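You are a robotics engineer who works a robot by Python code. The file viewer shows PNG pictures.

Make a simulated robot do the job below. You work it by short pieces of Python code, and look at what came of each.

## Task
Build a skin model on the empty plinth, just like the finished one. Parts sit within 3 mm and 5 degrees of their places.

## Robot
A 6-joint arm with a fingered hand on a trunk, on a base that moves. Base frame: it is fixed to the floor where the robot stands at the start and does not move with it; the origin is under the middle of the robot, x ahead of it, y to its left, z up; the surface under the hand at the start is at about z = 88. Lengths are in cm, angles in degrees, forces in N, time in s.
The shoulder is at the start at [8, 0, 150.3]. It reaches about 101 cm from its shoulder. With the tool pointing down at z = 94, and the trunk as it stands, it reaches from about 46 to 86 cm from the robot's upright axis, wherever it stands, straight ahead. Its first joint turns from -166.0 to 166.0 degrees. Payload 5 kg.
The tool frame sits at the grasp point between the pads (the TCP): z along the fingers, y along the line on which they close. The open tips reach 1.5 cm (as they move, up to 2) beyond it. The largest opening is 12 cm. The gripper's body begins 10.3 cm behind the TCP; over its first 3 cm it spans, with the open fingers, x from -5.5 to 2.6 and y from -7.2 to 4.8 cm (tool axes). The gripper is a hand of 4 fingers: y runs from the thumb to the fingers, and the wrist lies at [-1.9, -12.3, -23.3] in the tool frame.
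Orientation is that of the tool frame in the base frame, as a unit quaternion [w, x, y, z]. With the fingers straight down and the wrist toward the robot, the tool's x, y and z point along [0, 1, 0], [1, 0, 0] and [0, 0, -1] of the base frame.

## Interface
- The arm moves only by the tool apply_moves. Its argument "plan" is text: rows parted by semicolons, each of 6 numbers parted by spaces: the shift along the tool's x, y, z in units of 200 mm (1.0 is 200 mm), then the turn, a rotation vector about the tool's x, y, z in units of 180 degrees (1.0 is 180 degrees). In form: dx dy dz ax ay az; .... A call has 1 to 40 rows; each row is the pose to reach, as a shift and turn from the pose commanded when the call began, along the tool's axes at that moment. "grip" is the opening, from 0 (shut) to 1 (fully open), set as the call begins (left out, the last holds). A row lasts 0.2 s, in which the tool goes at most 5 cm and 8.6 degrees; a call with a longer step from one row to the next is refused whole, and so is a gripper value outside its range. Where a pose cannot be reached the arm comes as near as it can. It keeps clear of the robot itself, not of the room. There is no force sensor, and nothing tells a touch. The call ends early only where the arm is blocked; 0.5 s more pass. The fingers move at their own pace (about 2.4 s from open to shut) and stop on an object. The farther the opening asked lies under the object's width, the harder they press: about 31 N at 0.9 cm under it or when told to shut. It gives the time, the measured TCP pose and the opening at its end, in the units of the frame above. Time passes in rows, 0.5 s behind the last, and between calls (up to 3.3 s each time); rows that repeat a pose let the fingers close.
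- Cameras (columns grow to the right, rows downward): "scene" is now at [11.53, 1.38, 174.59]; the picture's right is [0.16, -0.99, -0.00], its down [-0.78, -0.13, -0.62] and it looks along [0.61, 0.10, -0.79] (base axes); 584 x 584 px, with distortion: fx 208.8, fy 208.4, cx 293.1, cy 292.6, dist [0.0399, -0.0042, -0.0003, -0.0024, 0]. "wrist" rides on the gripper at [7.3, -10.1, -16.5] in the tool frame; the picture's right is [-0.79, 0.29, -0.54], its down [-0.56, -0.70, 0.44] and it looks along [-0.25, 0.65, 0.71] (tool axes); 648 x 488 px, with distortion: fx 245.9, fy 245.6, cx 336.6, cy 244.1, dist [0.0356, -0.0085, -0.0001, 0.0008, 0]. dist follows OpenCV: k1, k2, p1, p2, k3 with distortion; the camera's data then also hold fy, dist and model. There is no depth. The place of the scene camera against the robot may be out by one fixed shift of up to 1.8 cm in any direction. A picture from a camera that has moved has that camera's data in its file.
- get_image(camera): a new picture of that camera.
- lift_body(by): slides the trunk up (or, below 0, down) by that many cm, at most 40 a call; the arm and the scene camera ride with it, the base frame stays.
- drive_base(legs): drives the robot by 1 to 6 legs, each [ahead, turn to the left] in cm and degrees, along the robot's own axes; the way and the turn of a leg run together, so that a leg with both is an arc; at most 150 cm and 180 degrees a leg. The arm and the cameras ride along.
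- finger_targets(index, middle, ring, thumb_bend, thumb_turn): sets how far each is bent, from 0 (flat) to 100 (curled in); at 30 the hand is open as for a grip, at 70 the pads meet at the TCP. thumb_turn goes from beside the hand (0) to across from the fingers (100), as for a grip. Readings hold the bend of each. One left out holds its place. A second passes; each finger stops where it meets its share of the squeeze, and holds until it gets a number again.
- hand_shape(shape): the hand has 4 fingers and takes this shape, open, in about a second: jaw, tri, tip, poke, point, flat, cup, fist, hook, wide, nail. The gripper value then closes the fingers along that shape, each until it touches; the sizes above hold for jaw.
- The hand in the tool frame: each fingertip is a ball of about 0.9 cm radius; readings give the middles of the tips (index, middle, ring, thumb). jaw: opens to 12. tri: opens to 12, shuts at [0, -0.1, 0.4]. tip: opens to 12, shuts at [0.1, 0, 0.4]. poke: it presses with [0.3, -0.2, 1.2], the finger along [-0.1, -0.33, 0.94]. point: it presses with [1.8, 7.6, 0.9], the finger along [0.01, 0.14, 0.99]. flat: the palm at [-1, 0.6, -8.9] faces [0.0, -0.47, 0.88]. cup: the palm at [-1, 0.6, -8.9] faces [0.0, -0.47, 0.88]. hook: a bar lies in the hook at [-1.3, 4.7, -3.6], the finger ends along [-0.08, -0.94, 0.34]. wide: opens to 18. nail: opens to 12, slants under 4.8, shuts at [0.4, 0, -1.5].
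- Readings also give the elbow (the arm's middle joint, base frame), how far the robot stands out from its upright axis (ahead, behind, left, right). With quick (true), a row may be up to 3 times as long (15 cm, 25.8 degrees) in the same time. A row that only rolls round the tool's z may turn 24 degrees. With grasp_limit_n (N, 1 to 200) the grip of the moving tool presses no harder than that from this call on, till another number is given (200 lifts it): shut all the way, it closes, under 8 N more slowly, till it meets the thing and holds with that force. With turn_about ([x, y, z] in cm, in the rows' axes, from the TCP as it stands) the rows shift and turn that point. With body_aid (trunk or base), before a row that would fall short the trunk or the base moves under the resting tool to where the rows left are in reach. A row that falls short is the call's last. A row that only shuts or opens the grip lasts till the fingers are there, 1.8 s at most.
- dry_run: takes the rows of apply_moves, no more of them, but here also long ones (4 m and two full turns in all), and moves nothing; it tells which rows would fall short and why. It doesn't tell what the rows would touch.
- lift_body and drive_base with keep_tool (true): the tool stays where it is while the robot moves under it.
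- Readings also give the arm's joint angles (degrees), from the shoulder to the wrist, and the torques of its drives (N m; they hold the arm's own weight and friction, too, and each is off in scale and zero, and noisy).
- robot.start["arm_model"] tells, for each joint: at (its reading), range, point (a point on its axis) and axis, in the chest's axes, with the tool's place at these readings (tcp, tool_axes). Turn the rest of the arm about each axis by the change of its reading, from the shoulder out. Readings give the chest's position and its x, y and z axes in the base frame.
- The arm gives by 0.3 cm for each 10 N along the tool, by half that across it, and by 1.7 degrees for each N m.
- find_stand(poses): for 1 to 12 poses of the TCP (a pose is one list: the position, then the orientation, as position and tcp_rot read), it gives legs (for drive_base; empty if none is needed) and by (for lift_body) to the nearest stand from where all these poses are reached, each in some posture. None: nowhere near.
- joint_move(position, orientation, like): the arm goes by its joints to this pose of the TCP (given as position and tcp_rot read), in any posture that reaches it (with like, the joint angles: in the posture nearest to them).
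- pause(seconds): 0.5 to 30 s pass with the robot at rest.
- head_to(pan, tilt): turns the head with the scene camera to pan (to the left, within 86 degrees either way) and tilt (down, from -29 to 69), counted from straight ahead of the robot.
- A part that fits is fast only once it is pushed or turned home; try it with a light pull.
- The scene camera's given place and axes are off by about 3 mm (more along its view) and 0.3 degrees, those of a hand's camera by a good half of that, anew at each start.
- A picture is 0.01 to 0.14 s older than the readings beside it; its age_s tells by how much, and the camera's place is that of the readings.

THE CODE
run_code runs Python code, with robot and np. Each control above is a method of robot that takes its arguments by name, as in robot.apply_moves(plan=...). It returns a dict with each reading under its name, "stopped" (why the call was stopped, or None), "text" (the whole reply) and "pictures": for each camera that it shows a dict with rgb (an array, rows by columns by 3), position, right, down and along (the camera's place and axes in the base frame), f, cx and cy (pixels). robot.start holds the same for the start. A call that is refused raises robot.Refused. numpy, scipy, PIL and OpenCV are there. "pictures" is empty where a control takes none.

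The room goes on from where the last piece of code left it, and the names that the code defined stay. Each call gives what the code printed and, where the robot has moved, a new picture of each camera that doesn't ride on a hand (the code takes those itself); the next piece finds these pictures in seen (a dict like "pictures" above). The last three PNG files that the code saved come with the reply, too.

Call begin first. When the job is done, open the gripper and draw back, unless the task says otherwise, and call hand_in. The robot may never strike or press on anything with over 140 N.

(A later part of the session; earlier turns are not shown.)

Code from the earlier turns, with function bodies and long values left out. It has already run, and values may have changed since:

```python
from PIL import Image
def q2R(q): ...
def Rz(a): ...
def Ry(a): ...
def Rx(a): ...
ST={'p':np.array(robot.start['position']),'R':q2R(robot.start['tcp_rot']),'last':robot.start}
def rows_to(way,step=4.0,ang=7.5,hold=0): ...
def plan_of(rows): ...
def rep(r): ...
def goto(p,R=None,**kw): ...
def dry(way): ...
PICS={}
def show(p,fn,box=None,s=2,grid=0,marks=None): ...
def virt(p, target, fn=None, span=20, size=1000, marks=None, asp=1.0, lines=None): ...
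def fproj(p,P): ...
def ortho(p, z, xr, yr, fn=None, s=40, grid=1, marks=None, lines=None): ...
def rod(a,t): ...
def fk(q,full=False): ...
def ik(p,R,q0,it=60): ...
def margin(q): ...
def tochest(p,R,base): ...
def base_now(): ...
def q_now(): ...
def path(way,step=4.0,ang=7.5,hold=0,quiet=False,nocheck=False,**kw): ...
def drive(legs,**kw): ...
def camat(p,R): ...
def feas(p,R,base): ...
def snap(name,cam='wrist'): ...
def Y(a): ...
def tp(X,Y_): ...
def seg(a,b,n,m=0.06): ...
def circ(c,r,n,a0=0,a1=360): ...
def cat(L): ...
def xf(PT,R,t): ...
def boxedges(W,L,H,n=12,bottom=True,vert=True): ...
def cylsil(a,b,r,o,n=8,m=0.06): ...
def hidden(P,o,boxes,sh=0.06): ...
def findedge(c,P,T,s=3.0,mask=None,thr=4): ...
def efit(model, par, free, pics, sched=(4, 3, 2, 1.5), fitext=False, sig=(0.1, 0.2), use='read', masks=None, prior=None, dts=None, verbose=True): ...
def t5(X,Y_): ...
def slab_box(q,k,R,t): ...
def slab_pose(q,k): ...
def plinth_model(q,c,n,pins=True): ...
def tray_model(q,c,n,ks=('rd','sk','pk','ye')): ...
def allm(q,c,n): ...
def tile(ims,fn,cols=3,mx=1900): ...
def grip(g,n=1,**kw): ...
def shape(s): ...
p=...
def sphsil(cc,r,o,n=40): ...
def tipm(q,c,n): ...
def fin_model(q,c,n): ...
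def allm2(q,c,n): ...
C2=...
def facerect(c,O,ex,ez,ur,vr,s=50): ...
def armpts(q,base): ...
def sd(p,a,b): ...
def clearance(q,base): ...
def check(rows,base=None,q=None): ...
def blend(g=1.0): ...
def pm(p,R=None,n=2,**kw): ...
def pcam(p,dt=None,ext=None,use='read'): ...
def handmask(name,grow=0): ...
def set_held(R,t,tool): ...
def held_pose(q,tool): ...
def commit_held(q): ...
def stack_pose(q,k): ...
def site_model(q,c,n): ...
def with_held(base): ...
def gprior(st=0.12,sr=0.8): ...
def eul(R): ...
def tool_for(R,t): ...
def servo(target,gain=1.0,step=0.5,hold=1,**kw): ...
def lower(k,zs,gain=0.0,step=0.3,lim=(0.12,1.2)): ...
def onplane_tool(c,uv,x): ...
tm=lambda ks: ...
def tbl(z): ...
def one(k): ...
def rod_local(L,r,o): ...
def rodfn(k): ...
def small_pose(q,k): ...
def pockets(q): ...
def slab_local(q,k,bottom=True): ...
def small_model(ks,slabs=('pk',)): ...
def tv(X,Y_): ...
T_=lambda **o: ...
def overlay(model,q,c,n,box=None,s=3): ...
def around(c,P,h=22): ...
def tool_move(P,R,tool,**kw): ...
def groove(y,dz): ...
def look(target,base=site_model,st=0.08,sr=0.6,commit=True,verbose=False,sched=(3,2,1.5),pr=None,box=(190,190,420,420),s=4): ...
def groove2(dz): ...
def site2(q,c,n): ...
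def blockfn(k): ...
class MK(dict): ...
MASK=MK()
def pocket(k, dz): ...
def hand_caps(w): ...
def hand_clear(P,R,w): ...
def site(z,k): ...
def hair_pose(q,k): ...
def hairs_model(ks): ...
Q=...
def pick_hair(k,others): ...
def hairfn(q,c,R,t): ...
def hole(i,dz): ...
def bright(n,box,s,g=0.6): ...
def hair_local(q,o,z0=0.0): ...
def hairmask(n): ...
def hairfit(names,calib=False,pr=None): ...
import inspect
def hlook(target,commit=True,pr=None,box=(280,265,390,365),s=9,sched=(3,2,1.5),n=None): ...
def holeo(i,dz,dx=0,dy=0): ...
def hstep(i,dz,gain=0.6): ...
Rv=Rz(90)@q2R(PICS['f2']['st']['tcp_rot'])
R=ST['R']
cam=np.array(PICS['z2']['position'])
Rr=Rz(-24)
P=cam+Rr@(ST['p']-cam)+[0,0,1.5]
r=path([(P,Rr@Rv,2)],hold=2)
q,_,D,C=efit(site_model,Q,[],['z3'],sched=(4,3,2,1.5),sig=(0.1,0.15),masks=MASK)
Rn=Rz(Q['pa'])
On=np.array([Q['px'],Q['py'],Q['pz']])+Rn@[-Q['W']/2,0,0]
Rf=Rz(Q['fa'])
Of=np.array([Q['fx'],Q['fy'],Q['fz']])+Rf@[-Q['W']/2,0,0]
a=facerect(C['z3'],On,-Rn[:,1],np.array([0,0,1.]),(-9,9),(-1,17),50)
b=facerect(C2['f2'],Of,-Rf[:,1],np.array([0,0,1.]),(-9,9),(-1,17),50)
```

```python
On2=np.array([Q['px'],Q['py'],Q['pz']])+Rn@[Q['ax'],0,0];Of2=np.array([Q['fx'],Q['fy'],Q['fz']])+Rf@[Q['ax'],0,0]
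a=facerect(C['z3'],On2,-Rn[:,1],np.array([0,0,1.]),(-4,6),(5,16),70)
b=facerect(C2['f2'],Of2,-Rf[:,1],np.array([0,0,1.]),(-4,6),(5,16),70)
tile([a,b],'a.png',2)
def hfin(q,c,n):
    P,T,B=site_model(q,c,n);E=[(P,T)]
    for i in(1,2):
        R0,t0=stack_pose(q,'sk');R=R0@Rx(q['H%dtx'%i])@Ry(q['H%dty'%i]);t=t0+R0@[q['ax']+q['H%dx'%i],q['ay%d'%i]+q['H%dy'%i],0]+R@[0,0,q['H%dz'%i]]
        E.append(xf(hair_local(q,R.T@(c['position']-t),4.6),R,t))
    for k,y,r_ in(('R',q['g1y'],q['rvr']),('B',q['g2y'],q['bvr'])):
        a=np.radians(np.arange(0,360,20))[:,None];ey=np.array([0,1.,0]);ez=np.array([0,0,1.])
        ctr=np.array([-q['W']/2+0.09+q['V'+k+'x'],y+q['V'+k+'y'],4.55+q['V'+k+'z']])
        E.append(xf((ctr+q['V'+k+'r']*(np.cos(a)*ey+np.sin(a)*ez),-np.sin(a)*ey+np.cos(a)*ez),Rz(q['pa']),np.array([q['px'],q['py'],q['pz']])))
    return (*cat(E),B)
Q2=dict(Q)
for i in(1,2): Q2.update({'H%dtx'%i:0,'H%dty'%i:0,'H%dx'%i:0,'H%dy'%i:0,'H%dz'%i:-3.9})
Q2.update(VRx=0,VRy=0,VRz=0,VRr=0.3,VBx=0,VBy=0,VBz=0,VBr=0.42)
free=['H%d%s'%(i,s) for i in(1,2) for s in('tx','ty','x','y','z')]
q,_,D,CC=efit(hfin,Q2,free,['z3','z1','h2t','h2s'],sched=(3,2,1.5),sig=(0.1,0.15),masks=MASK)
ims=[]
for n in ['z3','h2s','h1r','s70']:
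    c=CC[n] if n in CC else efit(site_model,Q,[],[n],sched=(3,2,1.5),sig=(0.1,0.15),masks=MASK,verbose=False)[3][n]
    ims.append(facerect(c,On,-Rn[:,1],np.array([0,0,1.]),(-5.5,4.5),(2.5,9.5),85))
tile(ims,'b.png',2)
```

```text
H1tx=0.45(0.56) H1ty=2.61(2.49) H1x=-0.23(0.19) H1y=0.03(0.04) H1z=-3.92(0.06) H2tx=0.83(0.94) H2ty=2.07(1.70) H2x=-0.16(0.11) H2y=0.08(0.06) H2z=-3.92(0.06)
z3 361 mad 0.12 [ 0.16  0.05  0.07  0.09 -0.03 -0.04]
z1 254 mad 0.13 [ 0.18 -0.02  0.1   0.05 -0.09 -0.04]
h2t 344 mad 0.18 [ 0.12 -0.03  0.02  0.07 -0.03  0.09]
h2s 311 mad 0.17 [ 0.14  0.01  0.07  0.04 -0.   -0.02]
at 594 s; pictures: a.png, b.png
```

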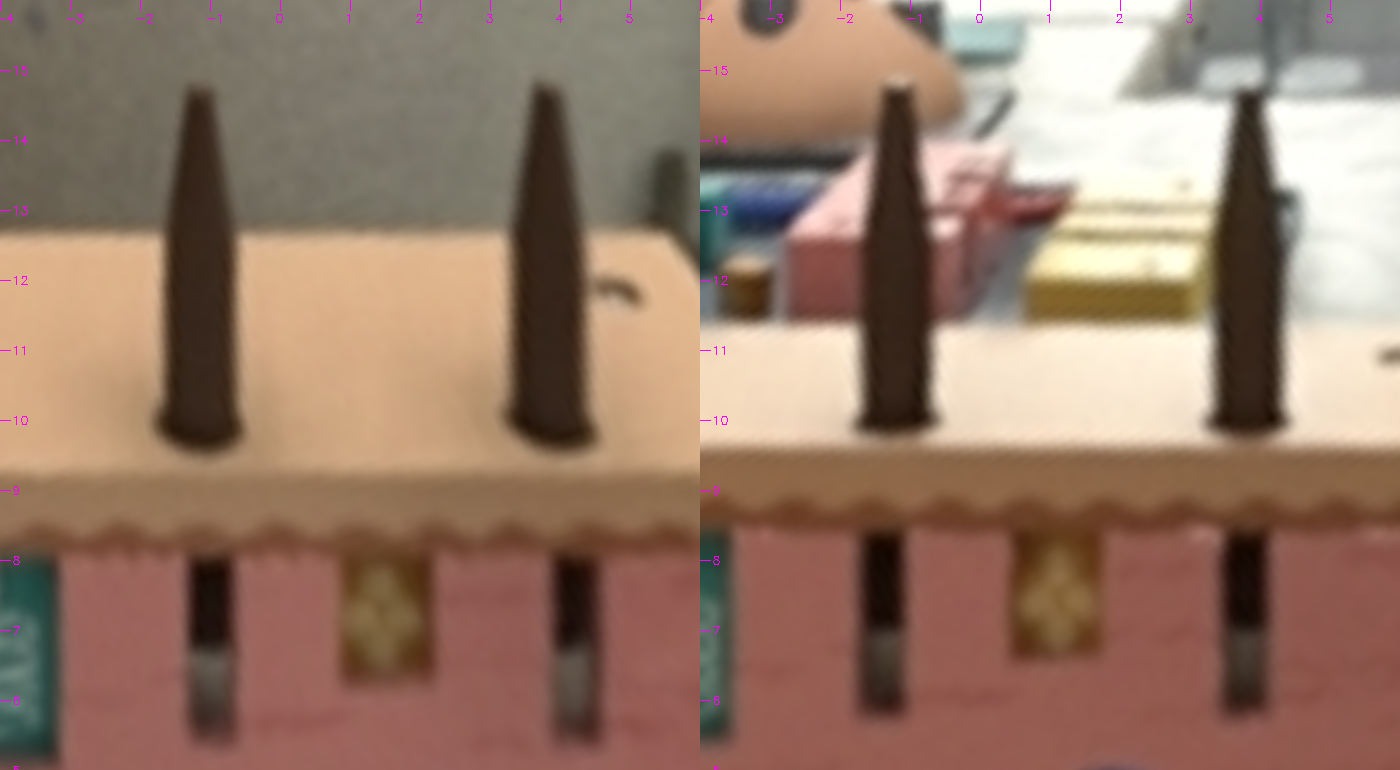

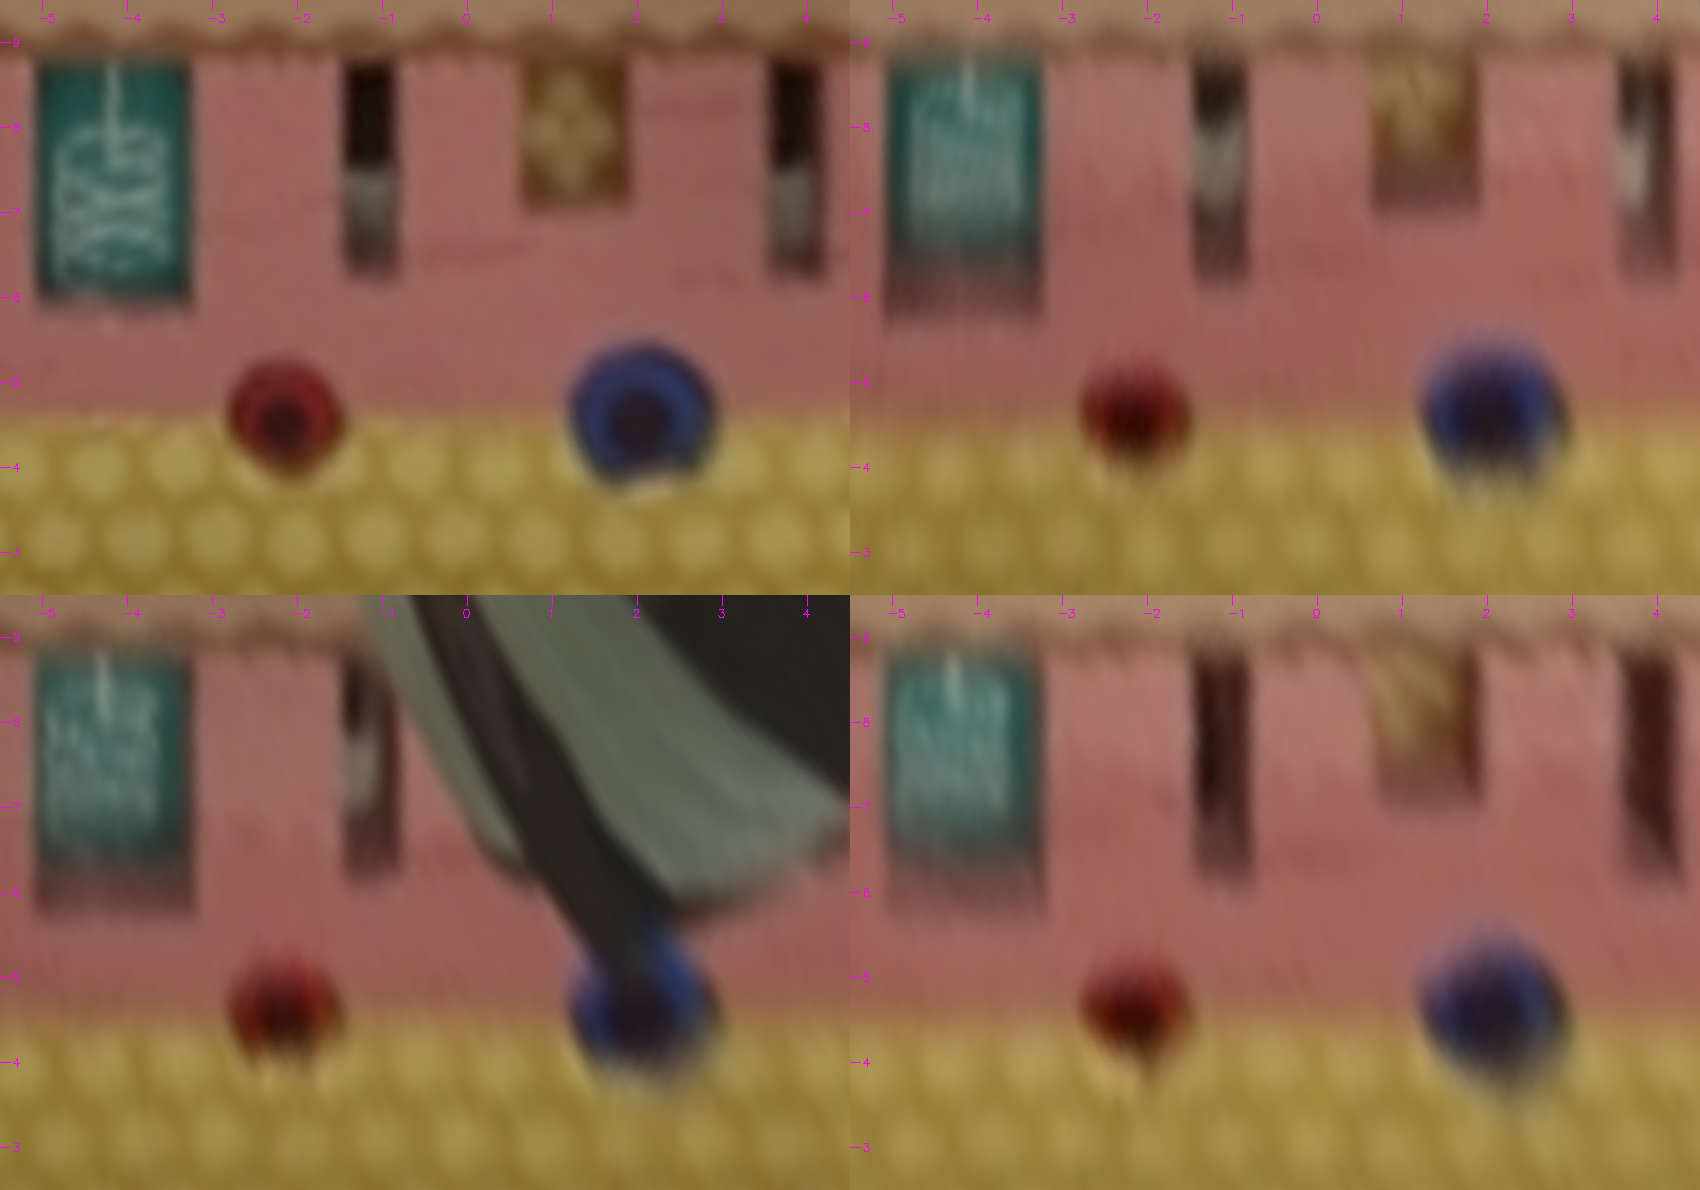

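```python
R=ST['R']
path([(ST['p']+[0,0,13],R,2.5)])
path([([68,30,120],Y(-4),3.5),([64,14,120],Y(-4),3.5)])
r=grip(1,10);print(r['width'],r['position'],r['elbow'])
snap('zz');p=robot.get_image(camera='scene')['pictures']['scene']
Image.fromarray(p['rgb'][200:390,150:480]).resize((1650,950),Image.BICUBIC).save('a.png')
Image.fromarray(robot.start['pictures']['scene']['rgb']).save('b.png')
Image.fromarray(PICS['zz']['rgb']).resize((1296,976),Image.BICUBIC).save('c.png')
```

```text
t 595.5 pos [72.61, 50.44, 117.58] err [-0.09  0.13  0.08] rot err [-0.   0.1  0.1] w 2.36 stopped None
Traceback (most recent call last):
  File "code124", line 3, in <module>
    path([([68,30,120],Y(-4),3.5),([64,14,120],Y(-4),3.5)])
    ~~~~^^^^^^^^^^^^^^^^^^^^^^^^^^^^^^^^^^^^^^^^^^^^^^^^^^^
  File "code7", line 16, in path
    if not ok: raise RuntimeError('precheck %s'%(info,))
               ^^^^^^^^^^^^^^^^^^^^^^^^^^^^^^^^^^^^^^^^^
RuntimeError: precheck (5, 11, array([ 68.,  30., 120.]), array([ -11.,   23.,  131.,   -7., -117.,    5.]), np.float64(0.00101949268530382), np.float64(25.245683953033357))
at 595 s; pictures: scene
```

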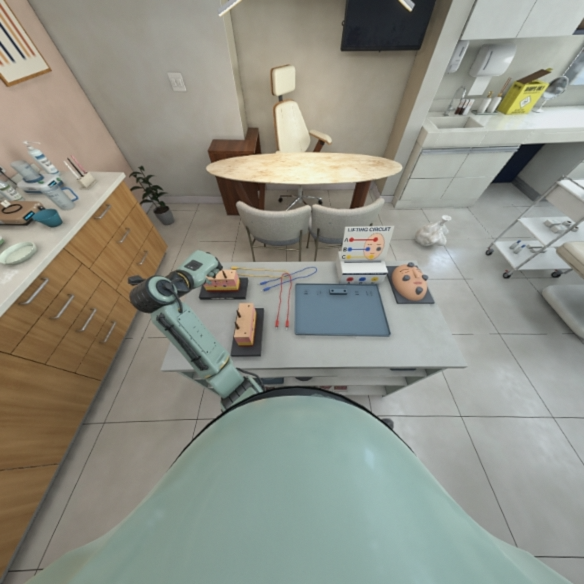

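```python
Rt=Rz(-12)@Rv
path([([72,30,119],Rt,3.5),([68,14,118],Rt,3.5)])
r=grip(1,10);print(r['width'],r['position'],r['elbow'])
snap('zz');p=robot.get_image(camera='scene')['pictures']['scene']
Image.fromarray(p['rgb'][200:390,150:480]).resize((1650,950),Image.BICUBIC).save('a.png')
Image.fromarray(robot.start['pictures']['scene']['rgb']).resize((1168,1168),Image.BICUBIC).save('b.png')
Image.fromarray(PICS['zz']['rgb']).resize((1296,976),Image.BICUBIC).save('c.png')
```

```text
t 598.2 pos [68.0, 13.98, 118.02] err [ 0.   -0.02  0.02] rot err [0.02 0.02 0.21] w 2.36 stopped None
11.43 [67.99, 13.93, 118.02] [25.76, 21.68, 110.32]
at 607 s; pictures: scene, a.png, b.png, c.png
```

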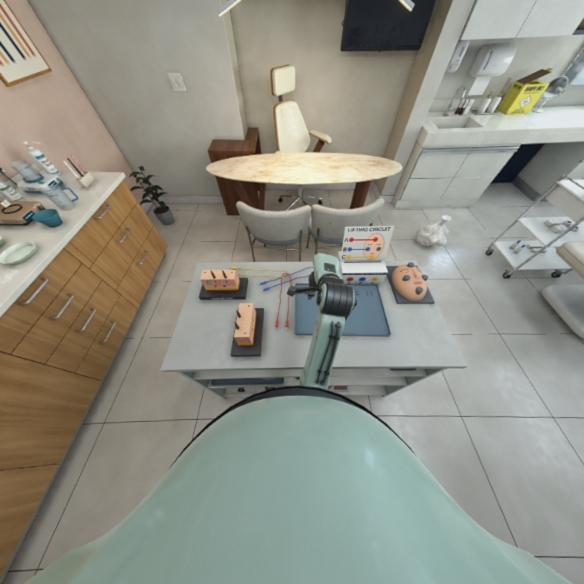

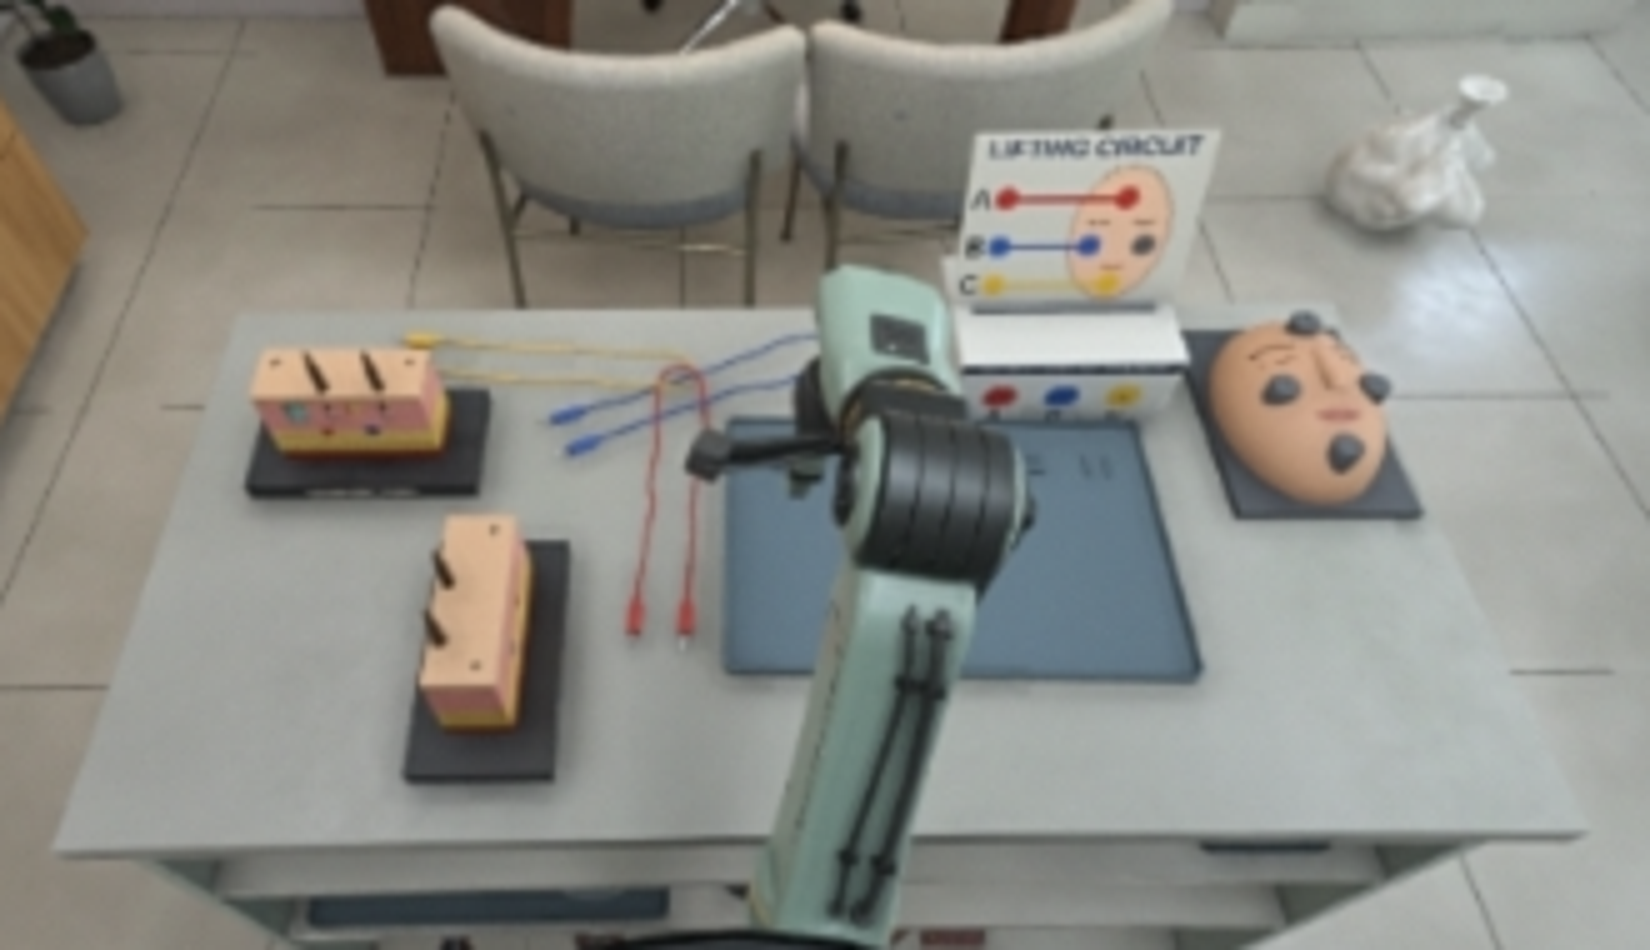

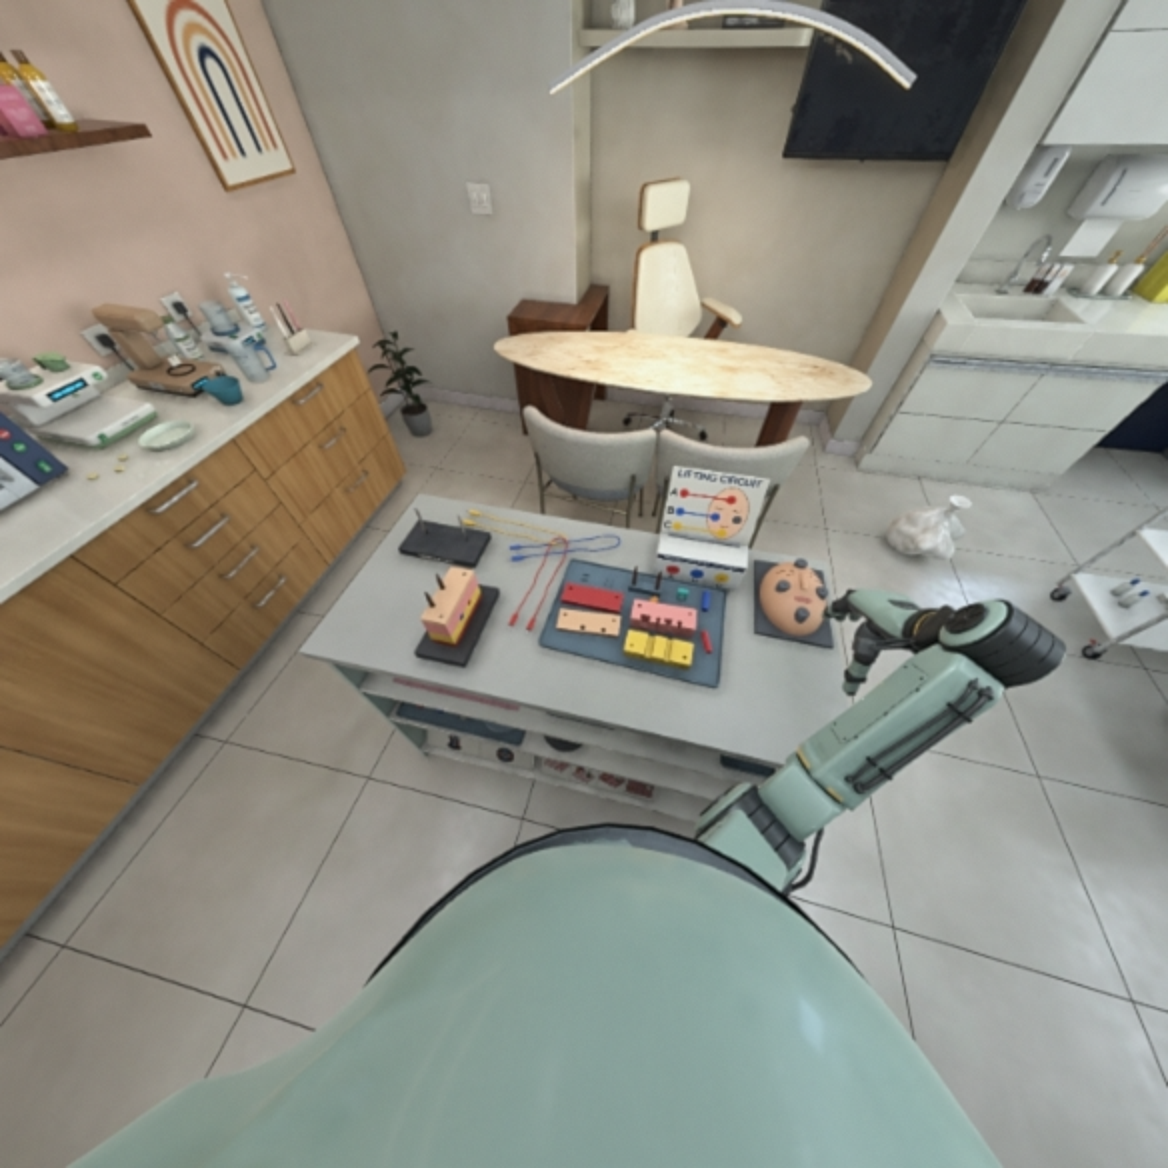

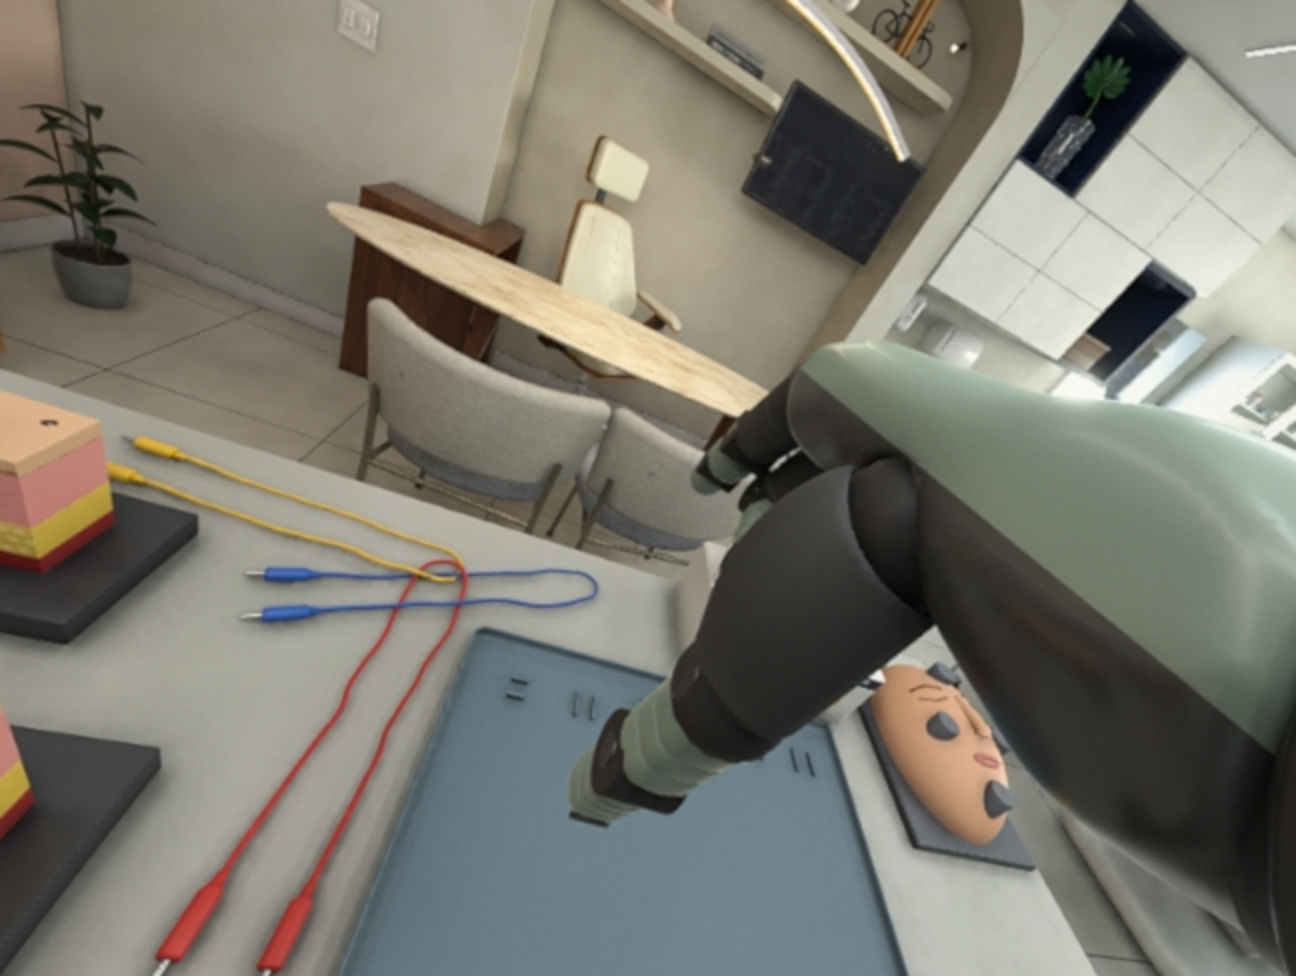

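Request:
hand_in()

```text
Handed in.
```

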